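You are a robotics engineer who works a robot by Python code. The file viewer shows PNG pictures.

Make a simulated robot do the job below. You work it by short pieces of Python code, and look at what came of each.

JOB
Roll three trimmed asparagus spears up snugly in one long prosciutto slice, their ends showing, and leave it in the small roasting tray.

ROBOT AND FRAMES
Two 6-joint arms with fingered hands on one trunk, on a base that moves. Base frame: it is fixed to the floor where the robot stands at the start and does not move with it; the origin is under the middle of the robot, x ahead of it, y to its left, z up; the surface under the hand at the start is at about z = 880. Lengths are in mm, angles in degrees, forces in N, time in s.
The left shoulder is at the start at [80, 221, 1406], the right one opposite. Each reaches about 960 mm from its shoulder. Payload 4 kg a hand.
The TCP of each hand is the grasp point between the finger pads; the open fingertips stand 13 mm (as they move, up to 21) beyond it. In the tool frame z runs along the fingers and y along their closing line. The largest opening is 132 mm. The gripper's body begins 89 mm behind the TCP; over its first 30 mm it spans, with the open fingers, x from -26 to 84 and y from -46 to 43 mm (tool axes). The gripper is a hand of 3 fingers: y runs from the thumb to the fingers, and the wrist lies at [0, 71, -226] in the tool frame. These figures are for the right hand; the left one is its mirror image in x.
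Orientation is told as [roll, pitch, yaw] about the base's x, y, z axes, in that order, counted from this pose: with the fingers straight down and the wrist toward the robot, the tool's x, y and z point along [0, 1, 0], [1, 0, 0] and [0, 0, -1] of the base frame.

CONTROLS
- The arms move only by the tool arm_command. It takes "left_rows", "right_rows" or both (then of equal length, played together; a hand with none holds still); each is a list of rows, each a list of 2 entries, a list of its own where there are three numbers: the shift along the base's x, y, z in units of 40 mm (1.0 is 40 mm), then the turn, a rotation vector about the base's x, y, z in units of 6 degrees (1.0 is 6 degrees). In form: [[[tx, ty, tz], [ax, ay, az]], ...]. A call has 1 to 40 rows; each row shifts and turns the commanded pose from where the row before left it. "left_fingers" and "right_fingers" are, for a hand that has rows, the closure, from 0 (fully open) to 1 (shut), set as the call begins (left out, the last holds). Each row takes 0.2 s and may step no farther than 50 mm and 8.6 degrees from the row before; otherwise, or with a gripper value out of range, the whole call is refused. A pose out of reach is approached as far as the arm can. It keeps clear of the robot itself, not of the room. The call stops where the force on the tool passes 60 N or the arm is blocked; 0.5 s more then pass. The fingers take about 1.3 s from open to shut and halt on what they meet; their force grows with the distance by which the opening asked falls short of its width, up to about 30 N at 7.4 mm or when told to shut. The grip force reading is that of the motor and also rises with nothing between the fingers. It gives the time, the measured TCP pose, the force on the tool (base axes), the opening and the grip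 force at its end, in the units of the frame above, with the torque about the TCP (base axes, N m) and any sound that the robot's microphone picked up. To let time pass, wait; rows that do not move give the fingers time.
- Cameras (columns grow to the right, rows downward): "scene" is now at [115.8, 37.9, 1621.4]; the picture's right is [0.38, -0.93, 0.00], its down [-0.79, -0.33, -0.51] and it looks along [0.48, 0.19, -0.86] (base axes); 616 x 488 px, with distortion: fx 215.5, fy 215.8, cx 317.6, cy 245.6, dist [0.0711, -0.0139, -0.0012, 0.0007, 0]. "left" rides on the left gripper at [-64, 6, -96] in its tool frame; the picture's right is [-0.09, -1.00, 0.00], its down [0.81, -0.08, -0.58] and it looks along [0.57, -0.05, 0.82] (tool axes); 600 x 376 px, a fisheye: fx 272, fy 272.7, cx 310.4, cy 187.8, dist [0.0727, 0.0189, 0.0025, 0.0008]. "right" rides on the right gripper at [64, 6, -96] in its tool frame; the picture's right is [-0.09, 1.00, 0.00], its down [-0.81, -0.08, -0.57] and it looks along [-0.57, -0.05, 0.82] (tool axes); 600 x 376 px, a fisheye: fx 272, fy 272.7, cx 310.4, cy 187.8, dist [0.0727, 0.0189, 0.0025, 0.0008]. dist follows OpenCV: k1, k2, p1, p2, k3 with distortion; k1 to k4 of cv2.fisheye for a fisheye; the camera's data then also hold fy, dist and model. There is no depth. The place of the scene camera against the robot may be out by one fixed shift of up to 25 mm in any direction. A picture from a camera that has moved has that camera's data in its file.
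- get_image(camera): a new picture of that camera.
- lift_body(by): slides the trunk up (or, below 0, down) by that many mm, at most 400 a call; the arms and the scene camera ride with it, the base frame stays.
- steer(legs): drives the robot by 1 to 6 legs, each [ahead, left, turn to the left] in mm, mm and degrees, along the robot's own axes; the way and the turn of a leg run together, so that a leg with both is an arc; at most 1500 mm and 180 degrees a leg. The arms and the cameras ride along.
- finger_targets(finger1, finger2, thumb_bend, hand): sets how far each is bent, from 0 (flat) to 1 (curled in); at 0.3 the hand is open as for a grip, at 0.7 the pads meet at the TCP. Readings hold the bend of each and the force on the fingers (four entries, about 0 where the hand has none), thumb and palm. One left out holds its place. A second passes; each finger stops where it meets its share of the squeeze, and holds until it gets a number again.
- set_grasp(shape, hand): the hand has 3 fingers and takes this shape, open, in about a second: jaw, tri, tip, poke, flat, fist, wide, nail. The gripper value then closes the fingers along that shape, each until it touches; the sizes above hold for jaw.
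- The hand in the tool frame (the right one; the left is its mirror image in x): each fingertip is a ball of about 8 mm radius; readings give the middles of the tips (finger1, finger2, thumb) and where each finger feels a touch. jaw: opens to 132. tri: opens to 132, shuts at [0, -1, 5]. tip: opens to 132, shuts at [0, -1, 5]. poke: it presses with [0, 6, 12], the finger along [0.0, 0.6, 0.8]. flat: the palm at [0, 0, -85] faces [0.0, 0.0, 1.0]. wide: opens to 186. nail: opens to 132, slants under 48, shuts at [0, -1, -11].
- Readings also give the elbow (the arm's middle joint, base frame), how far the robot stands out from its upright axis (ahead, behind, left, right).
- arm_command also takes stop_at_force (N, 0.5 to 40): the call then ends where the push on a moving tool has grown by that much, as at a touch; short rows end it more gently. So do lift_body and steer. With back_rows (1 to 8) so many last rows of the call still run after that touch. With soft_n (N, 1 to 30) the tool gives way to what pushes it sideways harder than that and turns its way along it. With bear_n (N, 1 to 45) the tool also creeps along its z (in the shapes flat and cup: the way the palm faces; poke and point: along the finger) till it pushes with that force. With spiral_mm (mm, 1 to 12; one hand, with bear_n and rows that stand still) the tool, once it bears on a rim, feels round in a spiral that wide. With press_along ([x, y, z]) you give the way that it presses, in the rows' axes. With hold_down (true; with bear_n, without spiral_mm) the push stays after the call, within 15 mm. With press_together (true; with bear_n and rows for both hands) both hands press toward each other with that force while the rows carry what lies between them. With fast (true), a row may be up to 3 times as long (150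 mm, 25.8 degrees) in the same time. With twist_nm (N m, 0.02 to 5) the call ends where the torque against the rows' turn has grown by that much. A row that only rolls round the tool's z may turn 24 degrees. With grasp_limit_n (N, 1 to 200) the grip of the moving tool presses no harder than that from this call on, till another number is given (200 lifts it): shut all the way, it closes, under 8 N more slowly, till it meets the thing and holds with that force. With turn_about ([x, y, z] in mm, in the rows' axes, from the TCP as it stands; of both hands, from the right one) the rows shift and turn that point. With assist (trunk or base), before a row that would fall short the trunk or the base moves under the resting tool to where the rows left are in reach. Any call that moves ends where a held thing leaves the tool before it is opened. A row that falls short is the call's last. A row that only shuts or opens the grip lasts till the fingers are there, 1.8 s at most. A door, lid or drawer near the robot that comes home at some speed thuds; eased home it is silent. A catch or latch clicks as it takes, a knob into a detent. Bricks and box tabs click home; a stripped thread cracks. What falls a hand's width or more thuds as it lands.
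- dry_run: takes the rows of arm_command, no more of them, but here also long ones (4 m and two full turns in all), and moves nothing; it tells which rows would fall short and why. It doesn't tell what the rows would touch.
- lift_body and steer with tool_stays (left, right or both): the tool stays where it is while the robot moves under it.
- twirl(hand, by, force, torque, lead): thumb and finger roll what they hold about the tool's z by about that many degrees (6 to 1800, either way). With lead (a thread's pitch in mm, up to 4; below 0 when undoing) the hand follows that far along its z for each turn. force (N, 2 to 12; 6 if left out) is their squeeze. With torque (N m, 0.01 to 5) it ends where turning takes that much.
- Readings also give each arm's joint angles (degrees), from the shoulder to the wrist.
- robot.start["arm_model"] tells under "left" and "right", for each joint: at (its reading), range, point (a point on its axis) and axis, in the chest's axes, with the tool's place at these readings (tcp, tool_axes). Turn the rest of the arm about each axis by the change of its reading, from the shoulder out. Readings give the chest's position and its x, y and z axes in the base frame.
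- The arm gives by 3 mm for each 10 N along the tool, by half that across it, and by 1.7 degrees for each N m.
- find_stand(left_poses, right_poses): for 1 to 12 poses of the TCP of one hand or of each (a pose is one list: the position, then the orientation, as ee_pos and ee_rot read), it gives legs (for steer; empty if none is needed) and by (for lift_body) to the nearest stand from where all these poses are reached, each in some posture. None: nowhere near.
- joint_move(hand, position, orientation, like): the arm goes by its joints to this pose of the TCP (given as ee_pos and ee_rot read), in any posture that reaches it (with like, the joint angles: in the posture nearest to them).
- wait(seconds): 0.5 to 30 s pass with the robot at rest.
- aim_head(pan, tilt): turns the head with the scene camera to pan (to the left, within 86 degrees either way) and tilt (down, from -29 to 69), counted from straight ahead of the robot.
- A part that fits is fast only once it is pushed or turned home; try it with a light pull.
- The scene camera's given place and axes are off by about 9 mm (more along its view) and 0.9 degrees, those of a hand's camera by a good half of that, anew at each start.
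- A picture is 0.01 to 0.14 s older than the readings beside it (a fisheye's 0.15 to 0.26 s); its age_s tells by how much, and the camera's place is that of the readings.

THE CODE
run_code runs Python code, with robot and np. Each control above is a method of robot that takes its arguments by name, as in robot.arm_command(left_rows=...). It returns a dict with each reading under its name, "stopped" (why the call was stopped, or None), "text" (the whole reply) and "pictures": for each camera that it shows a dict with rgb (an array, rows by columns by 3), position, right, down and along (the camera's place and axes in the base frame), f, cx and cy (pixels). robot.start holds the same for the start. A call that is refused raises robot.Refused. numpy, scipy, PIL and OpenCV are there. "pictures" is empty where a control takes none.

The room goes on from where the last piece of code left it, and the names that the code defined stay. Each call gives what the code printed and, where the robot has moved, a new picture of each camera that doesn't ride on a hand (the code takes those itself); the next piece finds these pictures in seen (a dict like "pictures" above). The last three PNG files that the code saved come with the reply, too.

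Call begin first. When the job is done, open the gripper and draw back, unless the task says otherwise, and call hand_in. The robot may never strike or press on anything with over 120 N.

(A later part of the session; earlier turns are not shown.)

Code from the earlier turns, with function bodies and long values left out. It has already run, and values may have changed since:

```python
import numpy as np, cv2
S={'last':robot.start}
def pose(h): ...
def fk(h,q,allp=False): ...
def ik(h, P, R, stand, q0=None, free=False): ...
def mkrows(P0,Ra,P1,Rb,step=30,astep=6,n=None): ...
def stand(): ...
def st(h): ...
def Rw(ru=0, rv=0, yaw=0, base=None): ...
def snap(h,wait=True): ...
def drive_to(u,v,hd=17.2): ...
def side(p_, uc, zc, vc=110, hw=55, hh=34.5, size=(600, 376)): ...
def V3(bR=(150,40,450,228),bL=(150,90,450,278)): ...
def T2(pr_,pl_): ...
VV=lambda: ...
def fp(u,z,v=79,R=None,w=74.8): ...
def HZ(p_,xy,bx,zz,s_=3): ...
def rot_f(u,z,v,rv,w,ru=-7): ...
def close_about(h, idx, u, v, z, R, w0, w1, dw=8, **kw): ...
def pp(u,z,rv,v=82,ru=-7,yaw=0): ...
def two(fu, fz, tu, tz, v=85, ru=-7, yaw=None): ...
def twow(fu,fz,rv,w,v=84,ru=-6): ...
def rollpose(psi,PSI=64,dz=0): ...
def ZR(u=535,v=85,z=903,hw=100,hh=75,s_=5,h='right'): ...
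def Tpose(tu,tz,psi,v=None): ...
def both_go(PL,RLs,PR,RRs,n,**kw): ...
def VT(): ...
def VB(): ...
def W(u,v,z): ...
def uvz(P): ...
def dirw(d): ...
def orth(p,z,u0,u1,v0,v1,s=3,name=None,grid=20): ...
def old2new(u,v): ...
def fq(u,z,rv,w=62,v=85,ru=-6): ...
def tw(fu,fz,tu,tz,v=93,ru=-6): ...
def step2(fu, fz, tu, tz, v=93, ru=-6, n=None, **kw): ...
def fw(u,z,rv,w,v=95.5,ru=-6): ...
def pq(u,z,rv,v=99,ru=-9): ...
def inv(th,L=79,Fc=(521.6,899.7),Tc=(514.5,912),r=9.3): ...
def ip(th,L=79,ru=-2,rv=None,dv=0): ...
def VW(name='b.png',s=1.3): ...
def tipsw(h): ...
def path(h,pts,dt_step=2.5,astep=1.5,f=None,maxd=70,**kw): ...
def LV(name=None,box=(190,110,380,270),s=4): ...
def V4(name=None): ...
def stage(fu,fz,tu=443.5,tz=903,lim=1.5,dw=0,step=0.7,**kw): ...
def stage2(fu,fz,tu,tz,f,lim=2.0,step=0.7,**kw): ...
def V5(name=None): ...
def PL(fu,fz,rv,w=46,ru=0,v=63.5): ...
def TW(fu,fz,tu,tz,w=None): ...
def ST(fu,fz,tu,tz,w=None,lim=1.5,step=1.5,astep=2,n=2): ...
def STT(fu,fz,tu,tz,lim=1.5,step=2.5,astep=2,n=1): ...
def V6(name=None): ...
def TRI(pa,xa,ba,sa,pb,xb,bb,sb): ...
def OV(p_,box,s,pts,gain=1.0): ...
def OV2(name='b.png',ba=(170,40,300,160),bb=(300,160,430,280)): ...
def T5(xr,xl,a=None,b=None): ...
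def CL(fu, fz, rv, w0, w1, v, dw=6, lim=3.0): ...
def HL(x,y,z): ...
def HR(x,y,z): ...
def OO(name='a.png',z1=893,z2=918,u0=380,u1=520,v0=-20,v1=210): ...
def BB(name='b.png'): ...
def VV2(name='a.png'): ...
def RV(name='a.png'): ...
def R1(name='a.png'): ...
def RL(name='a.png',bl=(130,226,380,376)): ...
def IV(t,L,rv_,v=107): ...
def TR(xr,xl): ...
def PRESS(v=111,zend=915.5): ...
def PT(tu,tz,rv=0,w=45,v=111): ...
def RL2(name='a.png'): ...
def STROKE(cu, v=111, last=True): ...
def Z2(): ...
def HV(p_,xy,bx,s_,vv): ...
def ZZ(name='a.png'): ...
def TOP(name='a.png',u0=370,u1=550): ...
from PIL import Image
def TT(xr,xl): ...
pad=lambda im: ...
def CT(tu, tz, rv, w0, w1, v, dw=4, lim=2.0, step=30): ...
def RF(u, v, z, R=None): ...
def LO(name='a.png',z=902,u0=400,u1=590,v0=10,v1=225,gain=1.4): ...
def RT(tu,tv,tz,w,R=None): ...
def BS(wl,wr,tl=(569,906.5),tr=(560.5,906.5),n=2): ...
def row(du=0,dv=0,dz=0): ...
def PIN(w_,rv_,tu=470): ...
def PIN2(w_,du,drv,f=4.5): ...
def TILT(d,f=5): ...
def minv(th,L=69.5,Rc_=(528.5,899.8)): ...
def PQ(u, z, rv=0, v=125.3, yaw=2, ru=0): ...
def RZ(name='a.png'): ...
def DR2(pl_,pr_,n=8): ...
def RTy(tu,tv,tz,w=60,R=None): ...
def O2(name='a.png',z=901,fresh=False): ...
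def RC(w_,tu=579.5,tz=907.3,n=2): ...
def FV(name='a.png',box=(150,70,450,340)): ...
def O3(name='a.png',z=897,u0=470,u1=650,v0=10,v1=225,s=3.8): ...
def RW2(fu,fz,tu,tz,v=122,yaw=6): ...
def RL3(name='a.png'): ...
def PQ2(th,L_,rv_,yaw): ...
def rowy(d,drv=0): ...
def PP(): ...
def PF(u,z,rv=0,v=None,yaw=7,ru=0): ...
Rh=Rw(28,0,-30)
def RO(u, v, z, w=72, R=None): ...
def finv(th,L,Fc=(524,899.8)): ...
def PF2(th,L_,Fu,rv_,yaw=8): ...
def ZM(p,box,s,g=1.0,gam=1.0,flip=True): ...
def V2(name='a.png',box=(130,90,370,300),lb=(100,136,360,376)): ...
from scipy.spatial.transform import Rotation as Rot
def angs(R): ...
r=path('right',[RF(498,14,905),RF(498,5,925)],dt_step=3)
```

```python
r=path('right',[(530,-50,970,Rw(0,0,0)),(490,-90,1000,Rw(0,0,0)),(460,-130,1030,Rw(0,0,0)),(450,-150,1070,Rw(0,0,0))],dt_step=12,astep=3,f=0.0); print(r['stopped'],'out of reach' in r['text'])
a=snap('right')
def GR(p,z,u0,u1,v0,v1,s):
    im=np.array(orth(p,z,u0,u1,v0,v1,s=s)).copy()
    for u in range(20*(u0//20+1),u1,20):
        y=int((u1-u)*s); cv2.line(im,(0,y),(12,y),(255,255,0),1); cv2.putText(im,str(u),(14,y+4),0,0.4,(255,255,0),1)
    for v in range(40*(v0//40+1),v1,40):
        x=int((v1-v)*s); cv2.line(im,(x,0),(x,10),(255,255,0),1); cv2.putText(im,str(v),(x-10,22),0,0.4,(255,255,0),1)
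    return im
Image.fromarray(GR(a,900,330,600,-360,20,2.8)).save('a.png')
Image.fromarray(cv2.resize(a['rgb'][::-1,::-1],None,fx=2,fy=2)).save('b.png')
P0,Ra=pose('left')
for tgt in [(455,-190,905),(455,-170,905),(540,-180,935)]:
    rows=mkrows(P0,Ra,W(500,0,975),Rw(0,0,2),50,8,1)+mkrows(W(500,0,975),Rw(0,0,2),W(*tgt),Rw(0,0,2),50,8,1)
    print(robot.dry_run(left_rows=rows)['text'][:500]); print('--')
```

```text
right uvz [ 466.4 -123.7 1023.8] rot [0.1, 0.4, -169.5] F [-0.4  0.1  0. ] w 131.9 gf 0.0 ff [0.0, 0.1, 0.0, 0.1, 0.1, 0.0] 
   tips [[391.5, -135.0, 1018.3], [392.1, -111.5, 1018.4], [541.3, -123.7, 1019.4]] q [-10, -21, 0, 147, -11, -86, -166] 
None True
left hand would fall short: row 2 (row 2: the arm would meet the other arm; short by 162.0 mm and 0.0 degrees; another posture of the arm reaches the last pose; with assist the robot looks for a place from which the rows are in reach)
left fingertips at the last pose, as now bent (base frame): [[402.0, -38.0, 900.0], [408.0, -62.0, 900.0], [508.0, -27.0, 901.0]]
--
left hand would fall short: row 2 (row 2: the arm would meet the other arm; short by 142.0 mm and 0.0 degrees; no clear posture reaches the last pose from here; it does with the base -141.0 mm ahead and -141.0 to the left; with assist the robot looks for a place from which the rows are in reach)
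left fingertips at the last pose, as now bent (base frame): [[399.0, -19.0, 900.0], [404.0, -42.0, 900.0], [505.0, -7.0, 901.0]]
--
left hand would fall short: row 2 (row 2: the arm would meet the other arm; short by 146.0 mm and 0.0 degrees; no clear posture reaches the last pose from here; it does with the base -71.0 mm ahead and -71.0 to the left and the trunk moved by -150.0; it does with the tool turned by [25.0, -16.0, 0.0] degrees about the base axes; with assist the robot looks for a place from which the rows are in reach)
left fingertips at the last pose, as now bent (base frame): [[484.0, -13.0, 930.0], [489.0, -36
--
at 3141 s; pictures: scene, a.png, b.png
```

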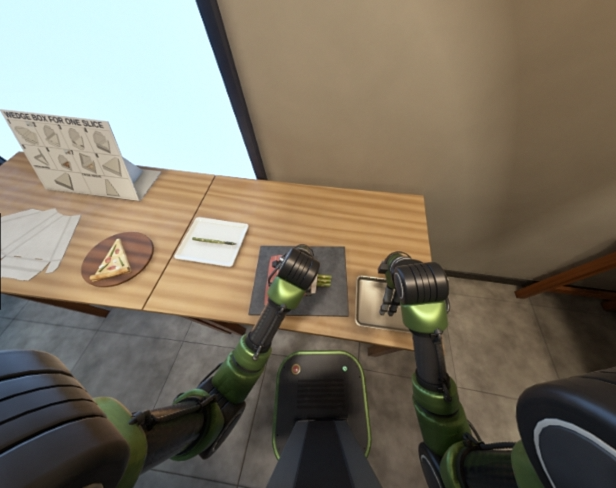

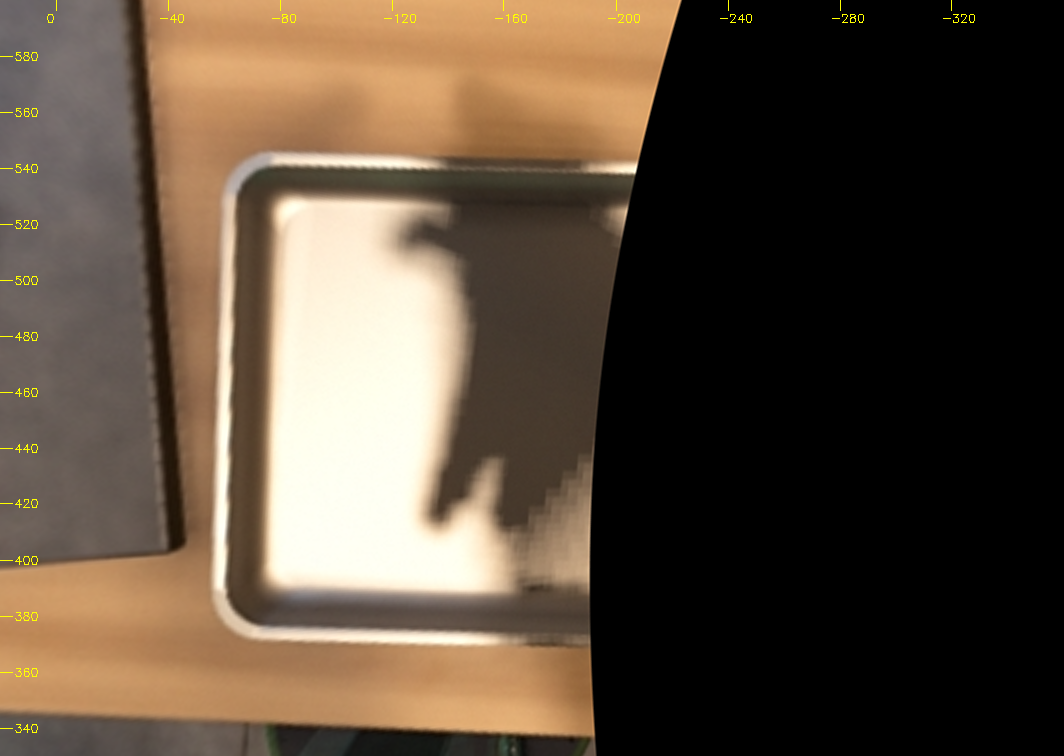

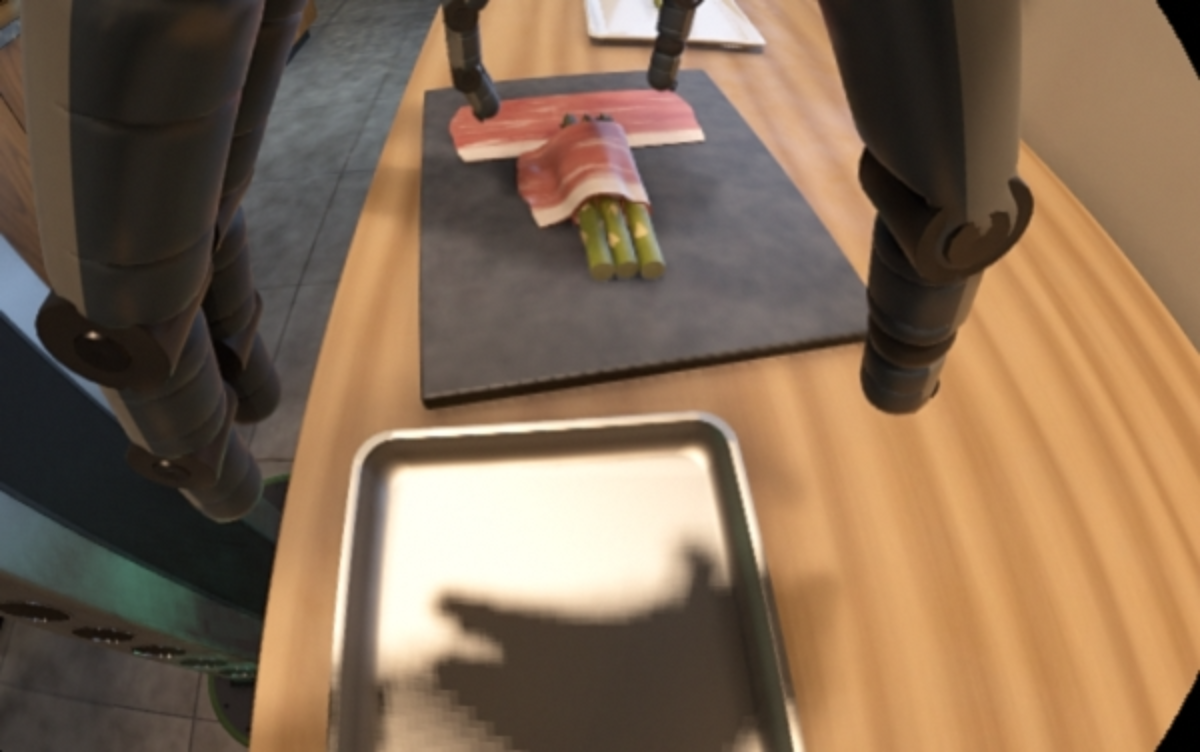

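```python
S['T1']=a
r=path('right',[(480,-180,1000,Rw(5,0,0)),(480,-240,980,Rw(10,0,0)),(470,-300,970,Rw(10,0,0))],dt_step=12,astep=3); print(r['stopped'],'out of reach' in r['text'])
a=snap('right'); S['T2']=a
Image.fromarray(np.vstack([GR(S['T1'],900,340,580,-360,20,2.4),GR(a,900,340,580,-360,20,2.4)])).save('a.png')
Image.fromarray(cv2.resize(a['rgb'][::-1,::-1],None,fx=2,fy=2)).save('b.png')
print(uvz(np.array(S['T1']['position'])),uvz(np.array(a['position'])))
```

```text
right uvz [ 471.4 -150.3 1010.2] rot [-2.3, -0.2, -170.0] F [ 0.3  0.1 -0.3] w 131.9 gf 0.1 ff [0.0, 0.0, 0.0, 0.1, 0.0, 0.1] 
   tips [[396.4, -160.7, 1005.0], [397.2, -137.2, 1006.1], [546.3, -150.7, 1005.0]] q [0, -22, 0, 145, -3, -83, -172] 
None True
[ 461.27772084 -182.31373276 1112.99372705] [ 467.66732236 -211.78954525 1098.97715559]
at 3143 s; pictures: scene, a.png, b.png
```

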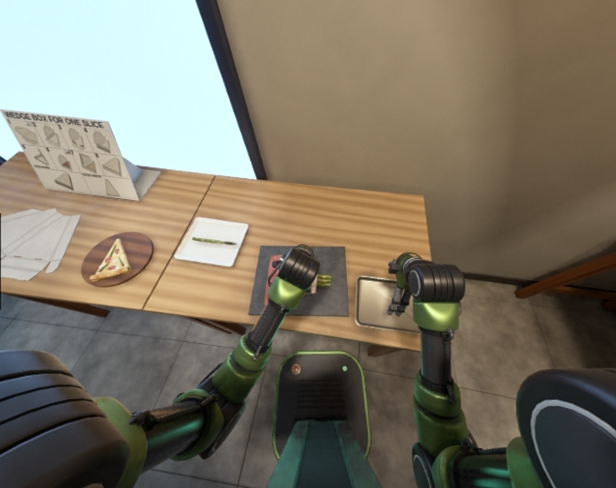

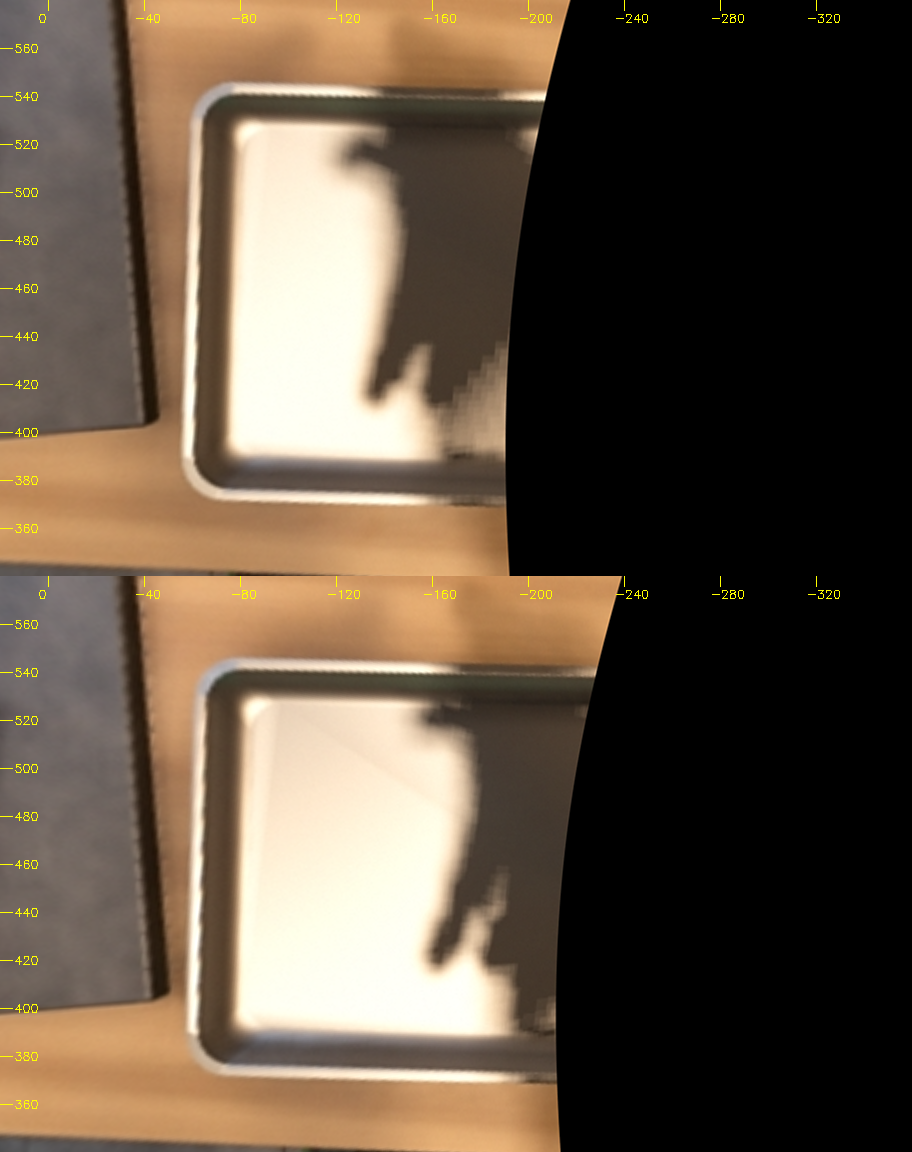

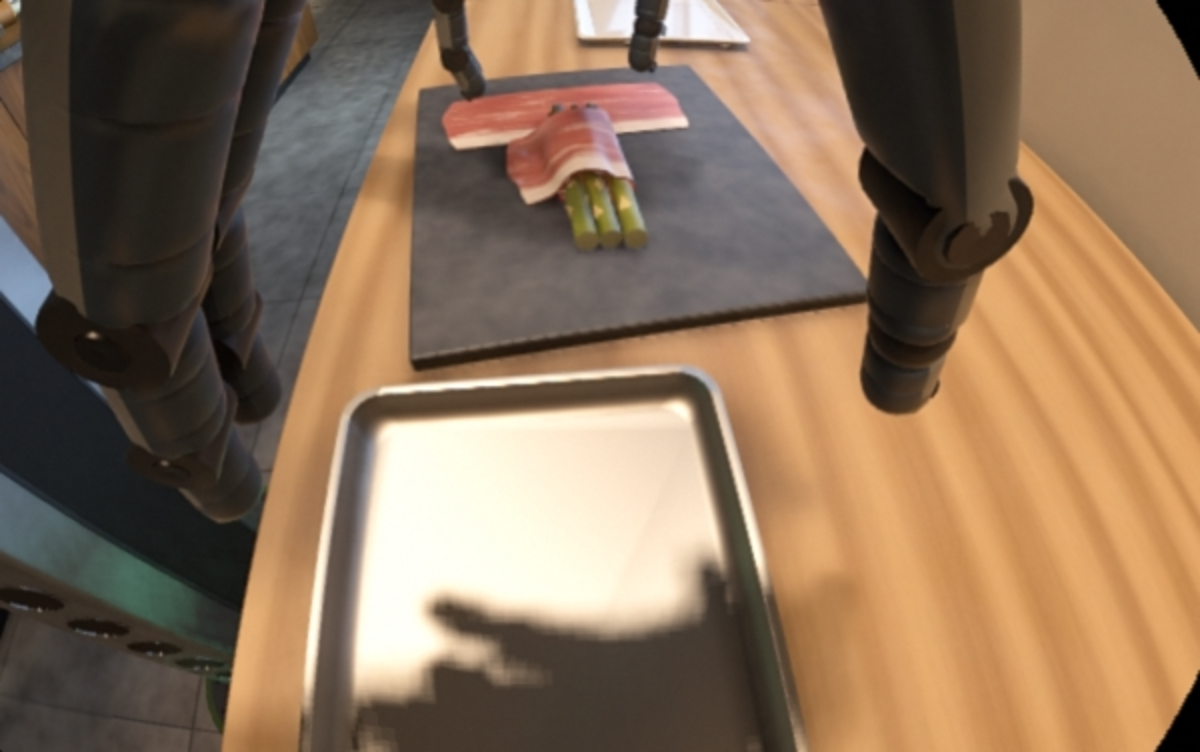

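```python
print(r['text'][:2500])
print([k for k in S['last'].keys()])
for k in S['last']:
    if 'chest' in k or 'base' in k or 'elbow' in k: print(k,S['last'][k])
print(robot.start['arm_model']['right'])
```

```text
clock: 3142.5
left_ee_pos: [432.8, 274.4, 975.5]
left_ee_rot: [0.2, 0.1, -161.7]
left_ft_force: [0.6, -1.0, 0.6]
left_torque: [-0.01, 0.02, -0.04]
left_width: 87.7
left_finger_force: 0.0
left_shape: jaw
left_bend: [0.43, 0.43, 0.43]
left_finger forces: [0.1, 0.0, 0.0, 0.0, 0.0, 0.0]
left_fingertips: [[-12.1, 51.8, 5.0], [11.9, 52.3, 4.9], [0.1, -54.7, 4.3]]
left_joint angles: [-35.0, -7.8, 0.0, 126.9, -22.3, -85.1, -148.7]
left_elbow: [61.1, 350.4, 1068.0]
right_ee_pos: [464.3, 3.4, 1010.2]
right_ee_rot: [-2.3, -0.2, -170.0]
right_ft_force: [0.3, 0.2, -0.3]
right_torque: [0.01, -0.02, -0.02]
right_width: 131.9
right_finger_force: 0.1
right_shape: jaw
right_bend: [0.3, 0.3, 0.23]
right_finger forces: [0.0, 0.0, 0.0, 0.1, 0.0, 0.1]
right_fingertips: [[11.3, 74.9, 5.0], [-12.2, 74.3, 4.9], [0.0, -74.9, 4.9]]
right_joint angles: [-0.4, -22.3, 0.0, 145.2, -3.3, -83.1, -172.3]
right_elbow: [102.5, -111.0, 1083.6]
right hand out of reach, approached as far as the arm can: row 4 (row 4: joint 3, 6 at its end (1 is at the shoulder); short by 13.0 mm and 1.0 degrees)
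right joints allow a turn about the tool's z of: [60.0, 0.0]
trunk travel left (down, up): [-697.0, 143.0]
robot x, y, heading: [63.8, 106.3, 17.4]
stands out: [479.0, 290.0, 320.0, 313.0]
chest position: [63.8, 110.6, 1444.2]
chest axes: [[0.9551, 0.2964, -0.0009], [-0.2964, 0.9551, 0.0003], [0.0009, 0.0, 1.0]]
head pan, tilt: [-0.1, 60.0]
['stopped', 'text', 'clock', 'left_ee_pos', 'left_ee_rot', 'left_ft_force', 'left_mean force', 'left_torque', 'left_width', 'left_finger_force', 'left_shape', 'left_bend', 'left_finger forces', 'left_fingertips', 'left_joint angles', 'left_elbow', 'right_ee_pos', 'right_ee_rot', 'right_ft_force', 'right_mean force', 'right_torque', 'right_width', 'right_finger_force', 'right_shape', 'right_bend', 'right_finger forces', 'right_fingertips', 'right_joint angles', 'right_elbow', 'trunk travel left (down, up)', 'robot x, y, heading', 'stands out', 'chest position', 'chest axes', 'head pan, tilt', 'pictures']
left_elbow [61.1, 350.4, 1068.0]
right_elbow [102.9, -108.0, 1084.5]
chest position [63.9, 110.6, 1444.2]
chest axes [[0.9551, 0.2964, -0.0009], [-0.2964, 0.9551, 0.0003], [0.001, 0.0, 1.0]]
{'at': [-29.57, 68.97, 0.0, 11.6, 20.54, -115.12, 32.5], 'range': [[-107.0, 107.0], [-66.0, 124.0], [0.0, 0.0], [2.0, 147.0], [-164.0, 164.0], [-115.0, 115.0], [-172.0, 172.0]], 'point': [[75.6, -225.1, 103.3], [75.9, -224.9, -0.3], [167.3, -172.9, -40.2], [392.5, -45.1, -98.0], [481.1, 5.2, -152.9], [680.8, 118.6, -190.1], [636.0, 118.8, -243.9]], 'axis': [[0.0029, 0.0029, -1.0], [0.4935, -0.8698, -0.001], [0.0, 0.0, 0.0], [0.4935, -0.8698, -0.001], [0.8585, 0.4873, -0.1598], [0.4131, -0.8418, -0.3473], [-0.6395, 0.0033, -0.7688]], 'slides': [False, False, False, False, False, False, False], 'tcp': [611.0, 119.6, -416.0], 'tool_axes': [[-0.0001, 1.0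, 0.0045], [1.0, 0.0001, 0.0042], [0.0042, 0.0045, -1.0]]}
at 3143 s; pictures: none, as the robot has not moved
```

```python
Rv=Rw(20,0,-30)
DR2([(490,122,975,Rw(0,0,2)),(500,60,960,Rw(0,0,2)),(530,-60,960,Rw(0,0,0)),(560,-180,950,Rw(0,0,-2)),(455,-190,900,Rw(0,0,-2))],
    [(480,-180,980,Rv),(470,-260,960,Rv),(460,-310,950,Rv),(460,-330,940,Rv),(450,-330,940,Rv)],n=4)
DR2([(490,122,975,Rw(0,0,2)),(500,60,960,Rw(0,0,2)),(530,-60,960,Rw(0,0,0)),(560,-180,950,Rw(0,0,-2)),(455,-190,900,Rw(0,0,-2))],
    [(480,-180,980,Rv),(500,-300,960,Rv),(500,-400,950,Rv),(500,-420,940,Rv),(500,-420,940,Rv)],n=4)
def P6(u,v,z,R):
    e=Rot.from_matrix(R@np.array([[0,1,0],[1,0,0],[0,0,-1]]).T.T).as_euler('xyz',degrees=True)
    return [*map(float,W(u,v,z)),*map(float,e)]
print(P6(*uvz(pose('left')[0]),pose('left')[1]),S['last']['left_ee_rot'])
```

```text
left hand would fall short: row 17, 18, 19, 20 (row 17: the arm would meet the other arm; short by 29.0 mm and 0.0 degrees; no clear posture reaches the last pose from here; it does with the base 0.0 mm ahead and -100.0 to the left; it does with the tool turned by [5.0, -30.0, 0.0] degrees about the base axes; with assist the robot looks for a place from which the rows are in reach)
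right hand would fall short: row 4, 5, 6, 7, 8, 9, 10, 11, 12, 13, 14, 15 (row 4: the arm would meet the robot's body; short by 5.0 mm and 4.0 degrees; another posture of the arm reaches the last pose; with assist the robot looks for a place from which the rows are in reach)
left fingertips at the last pose, as n
--
left hand would fall short: row 17, 18, 19, 20 (row 17: the arm would meet the other arm; short by 29.0 mm and 0.0 degrees; no clear posture reaches the last pose from here; it does with the base 0.0 mm ahead and -100.0 to the left; it does with the tool turned by [5.0, -30.0, 0.0] degrees about the base axes; with assist the robot looks for a place from which the rows are in reach)
right hand would fall short: row 4, 5, 6, 7, 8, 9, 10, 11, 12, 13, 14, 15 (row 4: the arm would meet the robot's body; short by 5.0 mm and 4.0 degrees; another posture of the arm reaches the last pose; with assist the robot looks for a place from which the rows are in reach)
left fingertips at the last pose, as n
--
[432.80000000000007, 274.4, 975.5, 0.2000000000000003, 0.1000000000000065, -161.69999999999996] [0.2, 0.1, -161.7]
at 3143 s; pictures: scene
```

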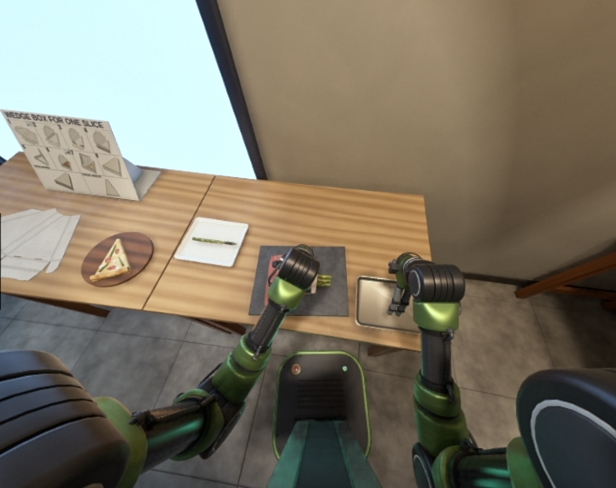

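```python
LP=[P6(510,120,905,Rw(0,0,2)),P6(510,120,960,Rw(0,0,2)),P6(570,-180,940,Rw(0,0,-2)),P6(455,-185,895,Rw(0,0,-2)),P6(420,-185,895,Rw(0,0,-2)),P6(455,-185,980,Rw(0,0,-2))]
RP=[P6(505,10,934,Rh),P6(455,-300,940,Rh),P6(480,-150,960,Rh)]
print(robot.find_stand(left_poses=LP,right_poses=RP))
print(robot.find_stand(left_poses=LP))
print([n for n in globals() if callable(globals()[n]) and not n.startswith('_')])
```

```text
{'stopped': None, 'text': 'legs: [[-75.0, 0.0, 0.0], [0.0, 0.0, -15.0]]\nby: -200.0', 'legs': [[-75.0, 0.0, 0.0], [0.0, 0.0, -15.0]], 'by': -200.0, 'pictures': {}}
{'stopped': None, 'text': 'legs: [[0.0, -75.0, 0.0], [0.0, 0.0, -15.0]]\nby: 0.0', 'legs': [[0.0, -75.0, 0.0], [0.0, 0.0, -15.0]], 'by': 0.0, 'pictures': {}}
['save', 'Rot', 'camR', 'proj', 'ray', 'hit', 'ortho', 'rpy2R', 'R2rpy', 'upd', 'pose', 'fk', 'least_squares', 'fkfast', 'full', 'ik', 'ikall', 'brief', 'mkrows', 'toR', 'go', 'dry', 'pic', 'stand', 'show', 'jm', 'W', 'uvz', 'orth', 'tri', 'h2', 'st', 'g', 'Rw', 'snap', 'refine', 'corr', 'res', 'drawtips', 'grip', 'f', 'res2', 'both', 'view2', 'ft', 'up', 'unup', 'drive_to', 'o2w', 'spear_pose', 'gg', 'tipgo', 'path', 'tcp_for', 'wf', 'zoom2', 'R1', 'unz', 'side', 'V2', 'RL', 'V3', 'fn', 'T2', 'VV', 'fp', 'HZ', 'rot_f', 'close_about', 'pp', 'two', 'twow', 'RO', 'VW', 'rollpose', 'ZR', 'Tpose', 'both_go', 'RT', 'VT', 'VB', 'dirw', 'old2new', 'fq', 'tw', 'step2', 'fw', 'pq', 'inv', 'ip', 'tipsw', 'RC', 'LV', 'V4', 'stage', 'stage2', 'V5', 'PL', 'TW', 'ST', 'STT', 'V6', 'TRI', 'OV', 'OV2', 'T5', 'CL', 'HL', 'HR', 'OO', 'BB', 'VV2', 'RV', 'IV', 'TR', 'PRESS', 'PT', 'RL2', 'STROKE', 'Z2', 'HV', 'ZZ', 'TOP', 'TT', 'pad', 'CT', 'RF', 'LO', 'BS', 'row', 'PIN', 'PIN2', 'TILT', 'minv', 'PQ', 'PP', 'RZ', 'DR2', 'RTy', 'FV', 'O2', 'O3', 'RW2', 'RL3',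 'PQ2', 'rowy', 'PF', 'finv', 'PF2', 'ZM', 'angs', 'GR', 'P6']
at 3143 s; pictures: scene
```

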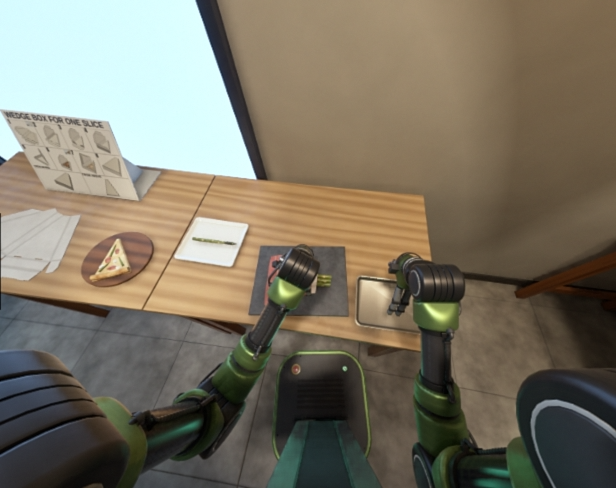

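```python
ql=S['last']['left_joint angles']; qr=[-33,-21,0,126,-31,-68,-98]
print('now',uvz([*stand()[:2],0]),stand())
Ls=[(510,120,905,Rw(0,0,2)),(510,120,970,Rw(0,0,2)),(570,-180,940,Rw(0,0,-2)),(455,-185,895,Rw(0,0,-2)),(430,-185,895,Rw(0,-15,-2))]
Rs=[(505,10,934,Rh),(505,0,934,Rw(28,0,-10)),(480,-150,960,Rh),(455,-300,940,Rh),(470,-320,940,Rw(28,0,-20))]
for (bu,bv,hd,cz) in [(96,24,17.4,1444),(50,-50,2.5,1444),(30,-50,2.5,1444),(20,-20,-2,1444),(20,-20,-2,1350),(40,-150,10,1444)]:
    sd=(*W(bu,bv,0)[:2],hd,cz); print('stand',bu,bv,hd,cz)
    for h,Ps,q0 in (('left',Ls,ql),('right',Rs,qr)):
        for p in Ps:
            q,e,m=ik(h,W(*p[:3]),p[3],sd,q0); el=fk(h,q,True)[2][3]
            print('  ',h[0],p[:3],q,e,m,np.round(el))
```

```text
now [96.35593666 23.89646434  0.        ] (63.8, 106.3, 17.4, 1444.2)
stand 96 24 17.4 1444
   l (510, 120, 905) [ -32.   -9.    0.  116.  -18.  -71. -152.] 0.0 20 [  59.  229. -375.]
   l (510, 120, 970) [ -32.   -6.    0.  124.  -17.  -82. -156.] 0.0 16 [  76.  219. -376.]
   l (570, -180, 940) [ -58.   28.    0.   74.  -30.  -75. -130.] 0.0 40 [ 188.   40. -313.]
   l (455, -185, 895) [ -69.   18.    0.   82.  -34.  -79. -120.] 0.0 36 [ 131.   76. -344.]
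   l (430, -185, 895) [ -78.   12.    0.   86.  -51.  -77. -109.] 0.0 29 [ 101.  105. -358.]
   r (505, 10, 934) [ -30.  -22.    0.  127.  -29.  -67. -101.] 0.0 20 [ -14. -276. -363.]
   r (505, 0, 934) [ -17.  -22.    0.  127.   -4.  -58. -135.] 0.0 20 [ -24. -255. -363.]
   r (480, -150, 960) [  14.  -34.    0.  138.    5.  -57. -148.] 0.0 9 [ -96. -181. -333.]
   r (455, -300, 940) [  44.  -25.    0.  133.   20.  -70. -172.] 52.7 0 [ -12. -138. -356.]
   r (470, -320, 940) [  41.  -17.    0.  130.   21.  -77. -172.] 87.7 0 [  22. -176. -370.]
stand 50 -50 2.5 1444
   l (510, 120, 905) [   0.  -15.    0.  121.   -7.  -67. -170.] 0.0 2 [  17.  218. -371.]
   l (510, 120, 970) [   0.  -12.    0.  130.   -6.  -78. -171.] 0.0 1 [  36.  218. -374.]
   l (570, -180, 940) [ -37.   16.    0.   93.  -26.  -78. -139.] 0.0 33 [ 189.  134. -349.]
   l (455, -185, 895) [ -49.    4.    0.  100.  -32.  -80. -126.] 0.0 35 [ 119.  170. -371.]
   l (430, -185, 895) [ -59.   -2.    0.  103.  -50.  -77. -113.] 0.0 38 [  90.  197. -375.]
   r (505, 10, 934) [ -47.   -0.    0.  107.  -30.  -70. -100.] 0.0 40 [ 103. -196. -375.]
   r (505, 0, 934) [ -39.   -1.    0.  108.  -10.  -61. -128.] 0.0 39 [ 101. -204. -376.]
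   r (480, -150, 960) [ -24.  -15.    0.  126.  -13.  -66. -124.] 0.0 21 [  22. -248. -373.]
   r (455, -300, 940) [   9.  -19.    0.  126.   14.  -61. -159.] 0.0 13 [  -8. -210. -367.]
   r (470, -320, 940) [  14.  -13.    0.  121.   24.  -68. -172.] 5.9 0 [  31. -212. -374.]
stand 30 -50 2.5 1444
   l (510, 120, 905) [   1.  -12.    0.  118.   -6.  -67. -170.] 0.0 2 [  36.  217. -374.]
   l (510, 120, 970) [   1.   -9.    0.  127.   -6.  -78. -171.] 0.0 1 [  56.  218. -375.]
   l (570, -180, 940) [ -35.   18.    0.   89.  -26.  -76. -140.] 0.0 32 [ 201.  131. -344.]
   l (455, -185, 895) [ -46.    6.    0.   98.  -31.  -79. -128.] 0.0 36 [ 130.  163. -368.]
   l (430, -185, 895) [ -56.   -1.    0.  102.  -49.  -75. -115.] 0.0 40 [  95.  192. -375.]
   r (505, 10, 934) [ -45.    2.    0.  105.  -29.  -69. -101.] 0.0 42 [ 113. -188. -374.]
   r (505, 0, 934) [ -37.    1.    0.  105.   -9.  -60. -129.] 0.0 42 [ 113. -197. -374.]
   r (480, -150, 960) [ -23.  -11.    0.  123.  -12.  -66. -125.] 0.0 24 [  45. -237. -376.]
   r (455, -300, 940) [   8.  -16.    0.  123.   13.  -62. -157.] 0.0 15 [  11. -214. -371.]
   r (470, -320, 940) [  14.  -10.    0.  118.   24.  -67. -172.] 1.4 0 [  50. -217. -376.]
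stand 20 -20 -2 1444
   l (510, 120, 905) [   1.  -12.    0.  118.   -9.  -68. -166.] 0.0 6 [  36.  217. -374.]
   l (510, 120, 970) [   1.   -9.    0.  127.   -9.  -79. -168.] 0.0 4 [  56.  218. -375.]
   l (570, -180, 940) [ -33.   19.    0.   87.  -27.  -77. -138.] 0.0 34 [ 209.  132. -341.]
   l (455, -185, 895) [ -44.    8.    0.   96.  -32.  -79. -126.] 0.0 36 [ 142.  156. -365.]
   l (430, -185, 895) [ -54.    1.    0.   99.  -49.  -76. -114.] 0.0 39 [ 103.  182. -373.]
   r (505, 10, 934) [ -44.    3.    0.  103.  -25.  -66. -106.] 0.0 44 [ 118. -184. -373.]
   r (505, 0, 934) [ -36.    3.    0.  103.   -4.  -59. -135.] 0.0 37 [ 124. -190. -373.]
   r (480, -150, 960) [ -21.   -8.    0.  120.   -8.  -65. -131.] 0.0 27 [  63. -229. -377.]
   r (455, -300, 940) [   7.  -10.    0.  119.   15.  -63. -160.] 0.0 12 [  49. -220. -376.]
   r (470, -320, 940) [  10.   -4.    0.  113.   24.  -68. -172.] 8.7 0 [  88. -226. -377.]
stand 20 -20 -2 1350
   l (510, 120, 905) [   1.   -7.    0.  130.   -9.  -84. -169.] 0.0 3 [  69.  218. -376.]
   l (510, 120, 970) [   1.   -1.    0.  137.   -9.  -97. -171.] 0.0 1 [ 108.  218. -375.]
   l (570, -180, 940) [ -33.   24.    0.   97.  -26.  -89. -144.] 0.0 26 [ 234.  116. -326.]
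   l (455, -185, 895) [ -44.   11.    0.  107.  -31.  -92. -134.] 0.0 23 [ 155.  142. -360.]
   l (430, -185, 895) [ -54.    4.    0.  112.  -48.  -86. -125.] 0.0 29 [ 115.  166. -371.]
   r (505, 10, 934) [ -44.    8.    0.  114.  -24.  -80. -113.] 0.0 33 [ 142. -161. -366.]
   r (505, 0, 934) [ -37.    8.    0.  114.   -4.  -75. -136.] 0.0 33 [ 149. -170. -366.]
   r (480, -150, 960) [ -21.   -2.    0.  130.   -7.  -82. -133.] 0.0 17 [ 100. -215. -376.]
   r (455, -300, 940) [   7.   -5.    0.  130.   14.  -80. -156.] 0.0 16 [  82. -224. -377.]
   r (470, -320, 940) [  12.    1.    0.  124.   24.  -83. -168.] 0.0 4 [ 120. -233. -375.]
stand 40 -150 10 1444
   l (510, 120, 905) [   1.  -10.    0.  115.   -8.  -65. -172.] 46.7 0 [  49.  217. -375.]
   l (510, 120, 970) [   1.   -7.    0.  124.   -7.  -76. -172.] 52.0 0 [  69.  218. -376.]
   l (570, -180, 940) [ -33.   12.    0.   98.  -20.  -75. -150.] 0.0 22 [ 173.  155. -358.]
   l (455, -185, 895) [ -44.   -2.    0.  107.  -26.  -75. -138.] 0.0 34 [  95.  201. -375.]
   l (430, -185, 895) [ -54.  -11.    0.  112.  -45.  -67. -122.] 0.0 35 [  57.  246. -374.]
   r (505, 10, 934) [-51.   7.   0.  98. -36. -75. -90.] 0.0 40 [ 129. -159. -368.]
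   r (505, 0, 934) [ -44.    5.    0.  101.  -20.  -63. -114.] 0.0 46 [ 128. -175. -370.]
   r (480, -150, 960) [ -35.  -11.    0.  123.  -26.  -72. -106.] 0.0 24 [  49. -243. -376.]
   r (455, -300, 940) [  -5.  -24.    0.  129.   -4.  -58. -135.] 0.0 18 [ -41. -234. -359.]
   r (470, -320, 940) [   5.  -20.    0.  126.   12.  -61. -156.] 0.0 16 [ -15. -216. -366.]
at 3143 s; pictures: none, as the robot has not moved
```

```python
r=path('right',[(490,-120,1000,Rw(10,0,-10))],dt_step=10,astep=3); print('out of reach' in r['text'])
drive_to(25,-8,hd=-2); st('left'); st('right')
```

```text
right uvz [ 489.9 -119.  1001.3] rot [-9.8, 0.2, -179.4] F [ 0.1  0.2 -0.7] w 131.9 gf 0.0 ff [0.0, 0.0, 0.0, 0.0, 0.0, 0.1] 
   tips [[414.4, -116.3, 994.2], [418.9, -93.6, 998.3], [563.8, -131.1, 996.7]] q [-3, -21, 0, 142, -6, -80, -158] 
False
base [24.1 -3.6  0. ] (-2.1, 1445.5) None
left uvz [425.8 -46.3 975.6] rot [0.0, 0.2, 179.0] F [0.  1.3 0. ] w 87.7 gf 0.0 ff [0.0, 0.0, 0.1, 0.1, 0.1, 0.1] 
   tips [[377.4, -24.1, 970.4], [372.2, -47.5, 970.5], [479.4, -57.3, 971.5]] q [-35, -8, 0, 127, -22, -85, -149] 
right uvz [ 346.6 -272.6 1001.5] rot [-9.9, 0.3, 161.3] F [ 0.3  0.8 -0.2] w 131.9 gf 0.2 ff [0.1, 0.0, 0.1, 0.1, 0.0, 0.0] 
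   tips [[276.3, -245.0, 994.2], [288.0, -225.1, 998.4], [412.4, -308.4, 997.1]] q [-3, -21, 0, 142, -6, -80, -158]
at 3147 s; pictures: scene
```

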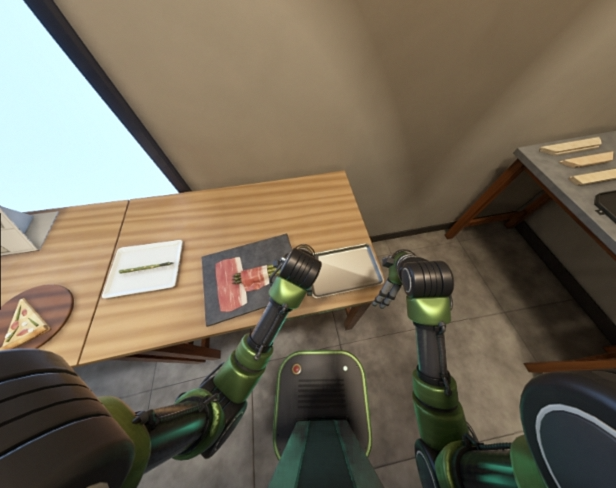

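```python
r=path('right',[(400,-290,990,Rw(14,0,-30)),(450,-310,980,Rw(14,0,-30))],dt_step=10,astep=3); print('out of reach' in r['text'])
r=path('left',[(455,-80,990,Rw(0,0,-2))],dt_step=10,astep=3); print('out of reach' in r['text'])
a=snap('right'); b=snap('left',False); S['R'],S['L']=a,b
Image.fromarray(np.vstack([GR(b,900,340,580,-360,20,2.4),GR(a,900,340,580,-360,20,2.4)])).save('a.png')
Image.fromarray(np.hstack([cv2.resize(a['rgb'][::-1,::-1],None,fx=1.4,fy=1.4),cv2.resize(b['rgb'][::-1,::-1],None,fx=1.4,fy=1.4)])).save('b.png')
print(uvz(np.array(b['position'])),uvz(np.array(a['position'])))
```

```text
right uvz [ 451.3 -310.9  979.8] rot [-13.9, 0.0, 160.4] F [-0.1 -0.1  0.4] w 131.9 gf 0.0 ff [0.0, 0.0, 0.0, 0.1, 0.1, 0.0] 
   tips [[381.6, -281.8, 972.2], [393.5, -262.4, 978.0], [516.7, -347.4, 975.0]] q [3, -6, 0, 124, 1, -77, -160] 
False
left uvz [454.3 -80.7 991.2] rot [0.1, -0.2, -171.8] F [-0.3 -0.2  0.2] w 87.7 gf 0.1 ff [0.1, 0.0, 0.1, 0.0, 0.0, 0.0] 
   tips [[403.0, -66.5, 986.4], [401.5, -90.5, 986.5], [508.9, -83.0, 986.7]] q [-37, 1, 0, 120, -28, -91, -141] 
False
[ 450.36875405  -14.76888832 1089.63463616] [ 406.43920287 -376.0332301  1051.11538295]
at 3152 s; pictures: scene, a.png, b.png
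```

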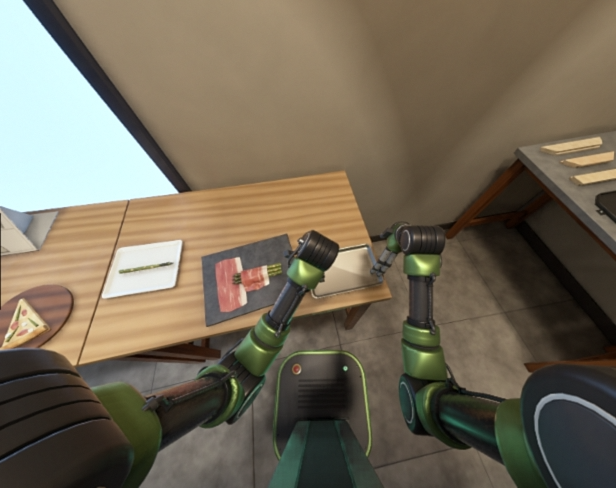

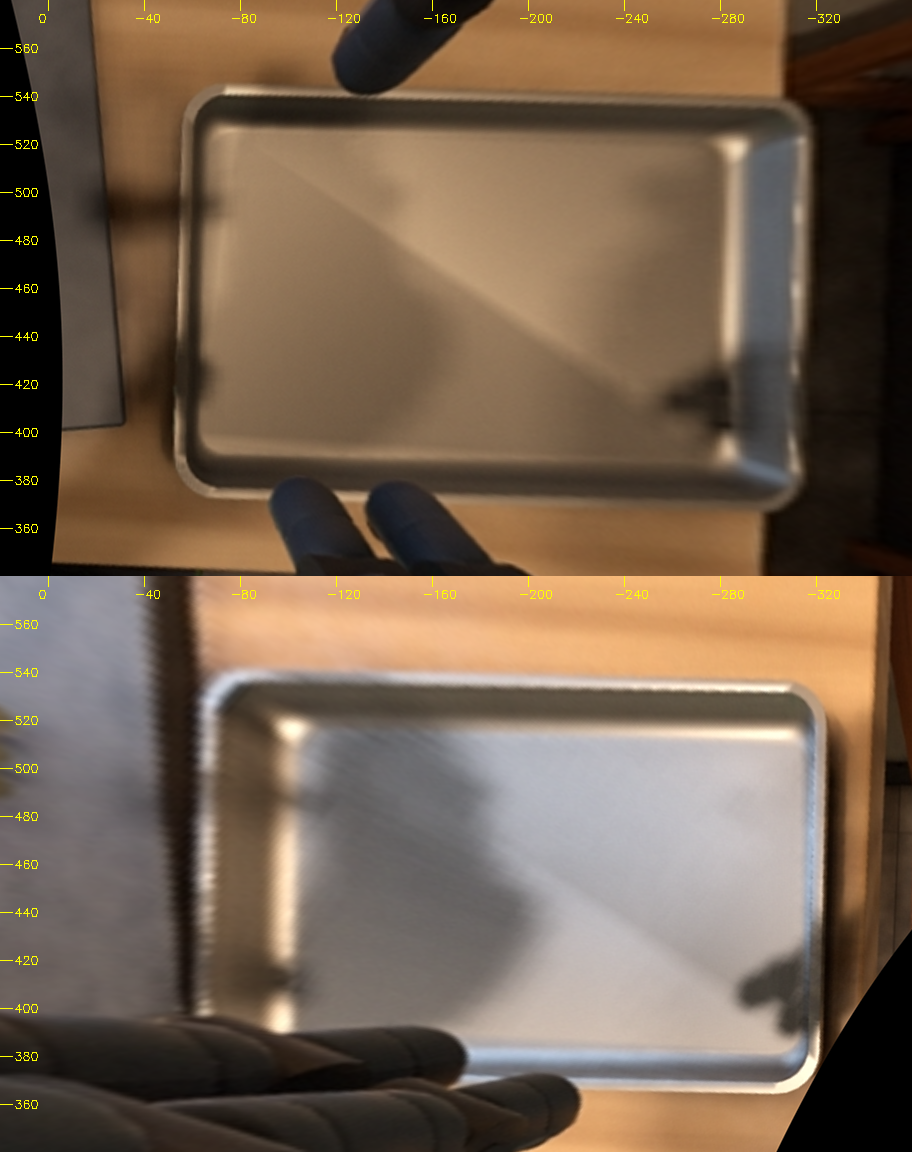

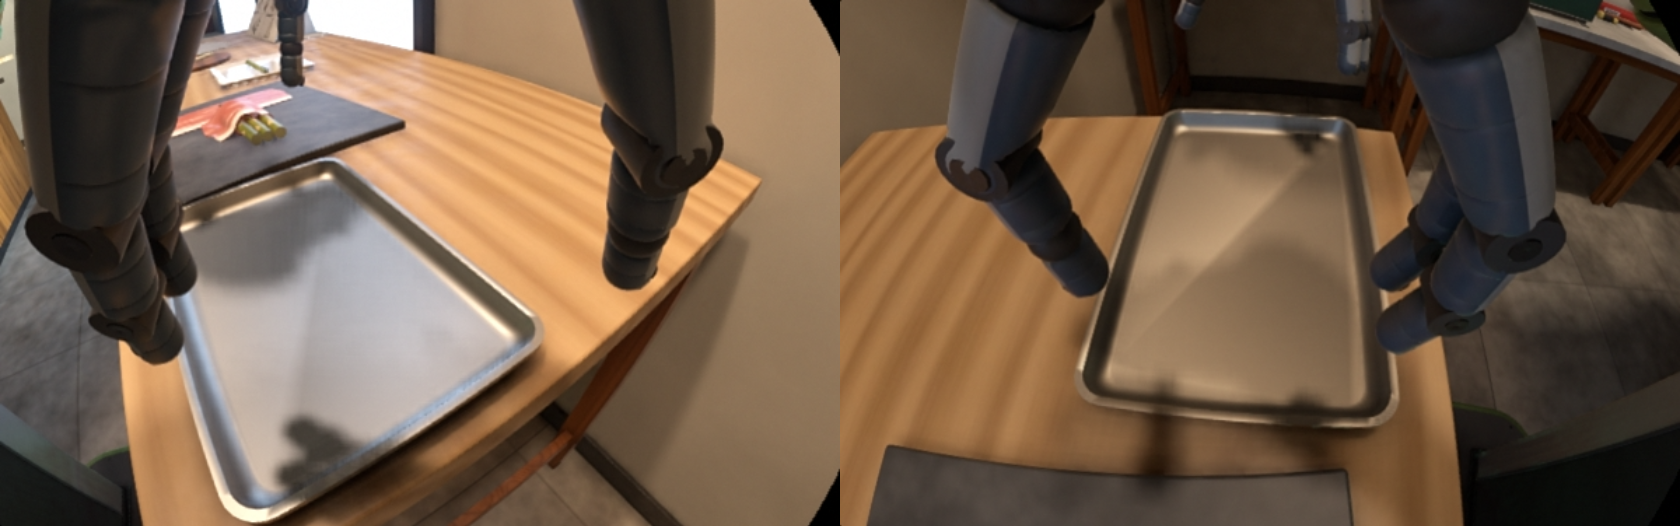

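```python
r=path('left',[(475,-20,985,Rw(0,0,0)),(490,40,980,Rw(0,0,2)),(500,100,975,Rw(0,0,2)),(503,120,965,Rw(0,0,2))],dt_step=12,astep=3); print('out of reach' in r['text'])
Rv=Rw(33,0,-8)
r=path('right',[(470,-250,980,Rw(18,0,-28)),(490,-190,975,Rw(22,0,-22)),(505,-130,970,Rw(26,0,-16)),(512,-70,960,Rw(30,0,-10)),(516,-20,945,Rv),(516,15,932,Rv)],dt_step=12,astep=3); print('out of reach' in r['text'])
print(uvz(np.array(snap('right')['position'])))
O3('a.png',z=900,u0=440,u1=600,v0=-20,v1=225,s=3.3)
V2('b.png',box=(180,70,420,280),lb=(170,136,430,376))
```

```text
left uvz [503.3 119.9 964.7] rot [0.2, 0.2, -167.4] F [ 1.1 -0.1 -0.4] w 87.7 gf 0.1 ff [0.0, 0.1, 0.1, 0.0, 0.0, 0.0] 
   tips [[451.1, 130.0, 959.5], [451.4, 106.0, 959.7], [557.9, 121.7, 960.6]] q [-2, -11, 0, 128, -11, -78, -164] 
False
right uvz [516.   14.  930.1] rot [-32.8, 0.0, -177.4] F [0.1 0.4 0.7] w 131.9 gf 0.1 ff [0.1, 0.1, 0.1, 0.0, 0.0, 0.1] 
   tips [[440.8, 17.5, 919.8], [444.2, 37.0, 932.6], [590.5, 6.3, 926.0]] q [-33, 3, 0, 101, 4, -55, -140] 
False
[499.43849612 -82.445937   973.68257466]
at 3165 s; pictures: scene, a.png, b.png
```

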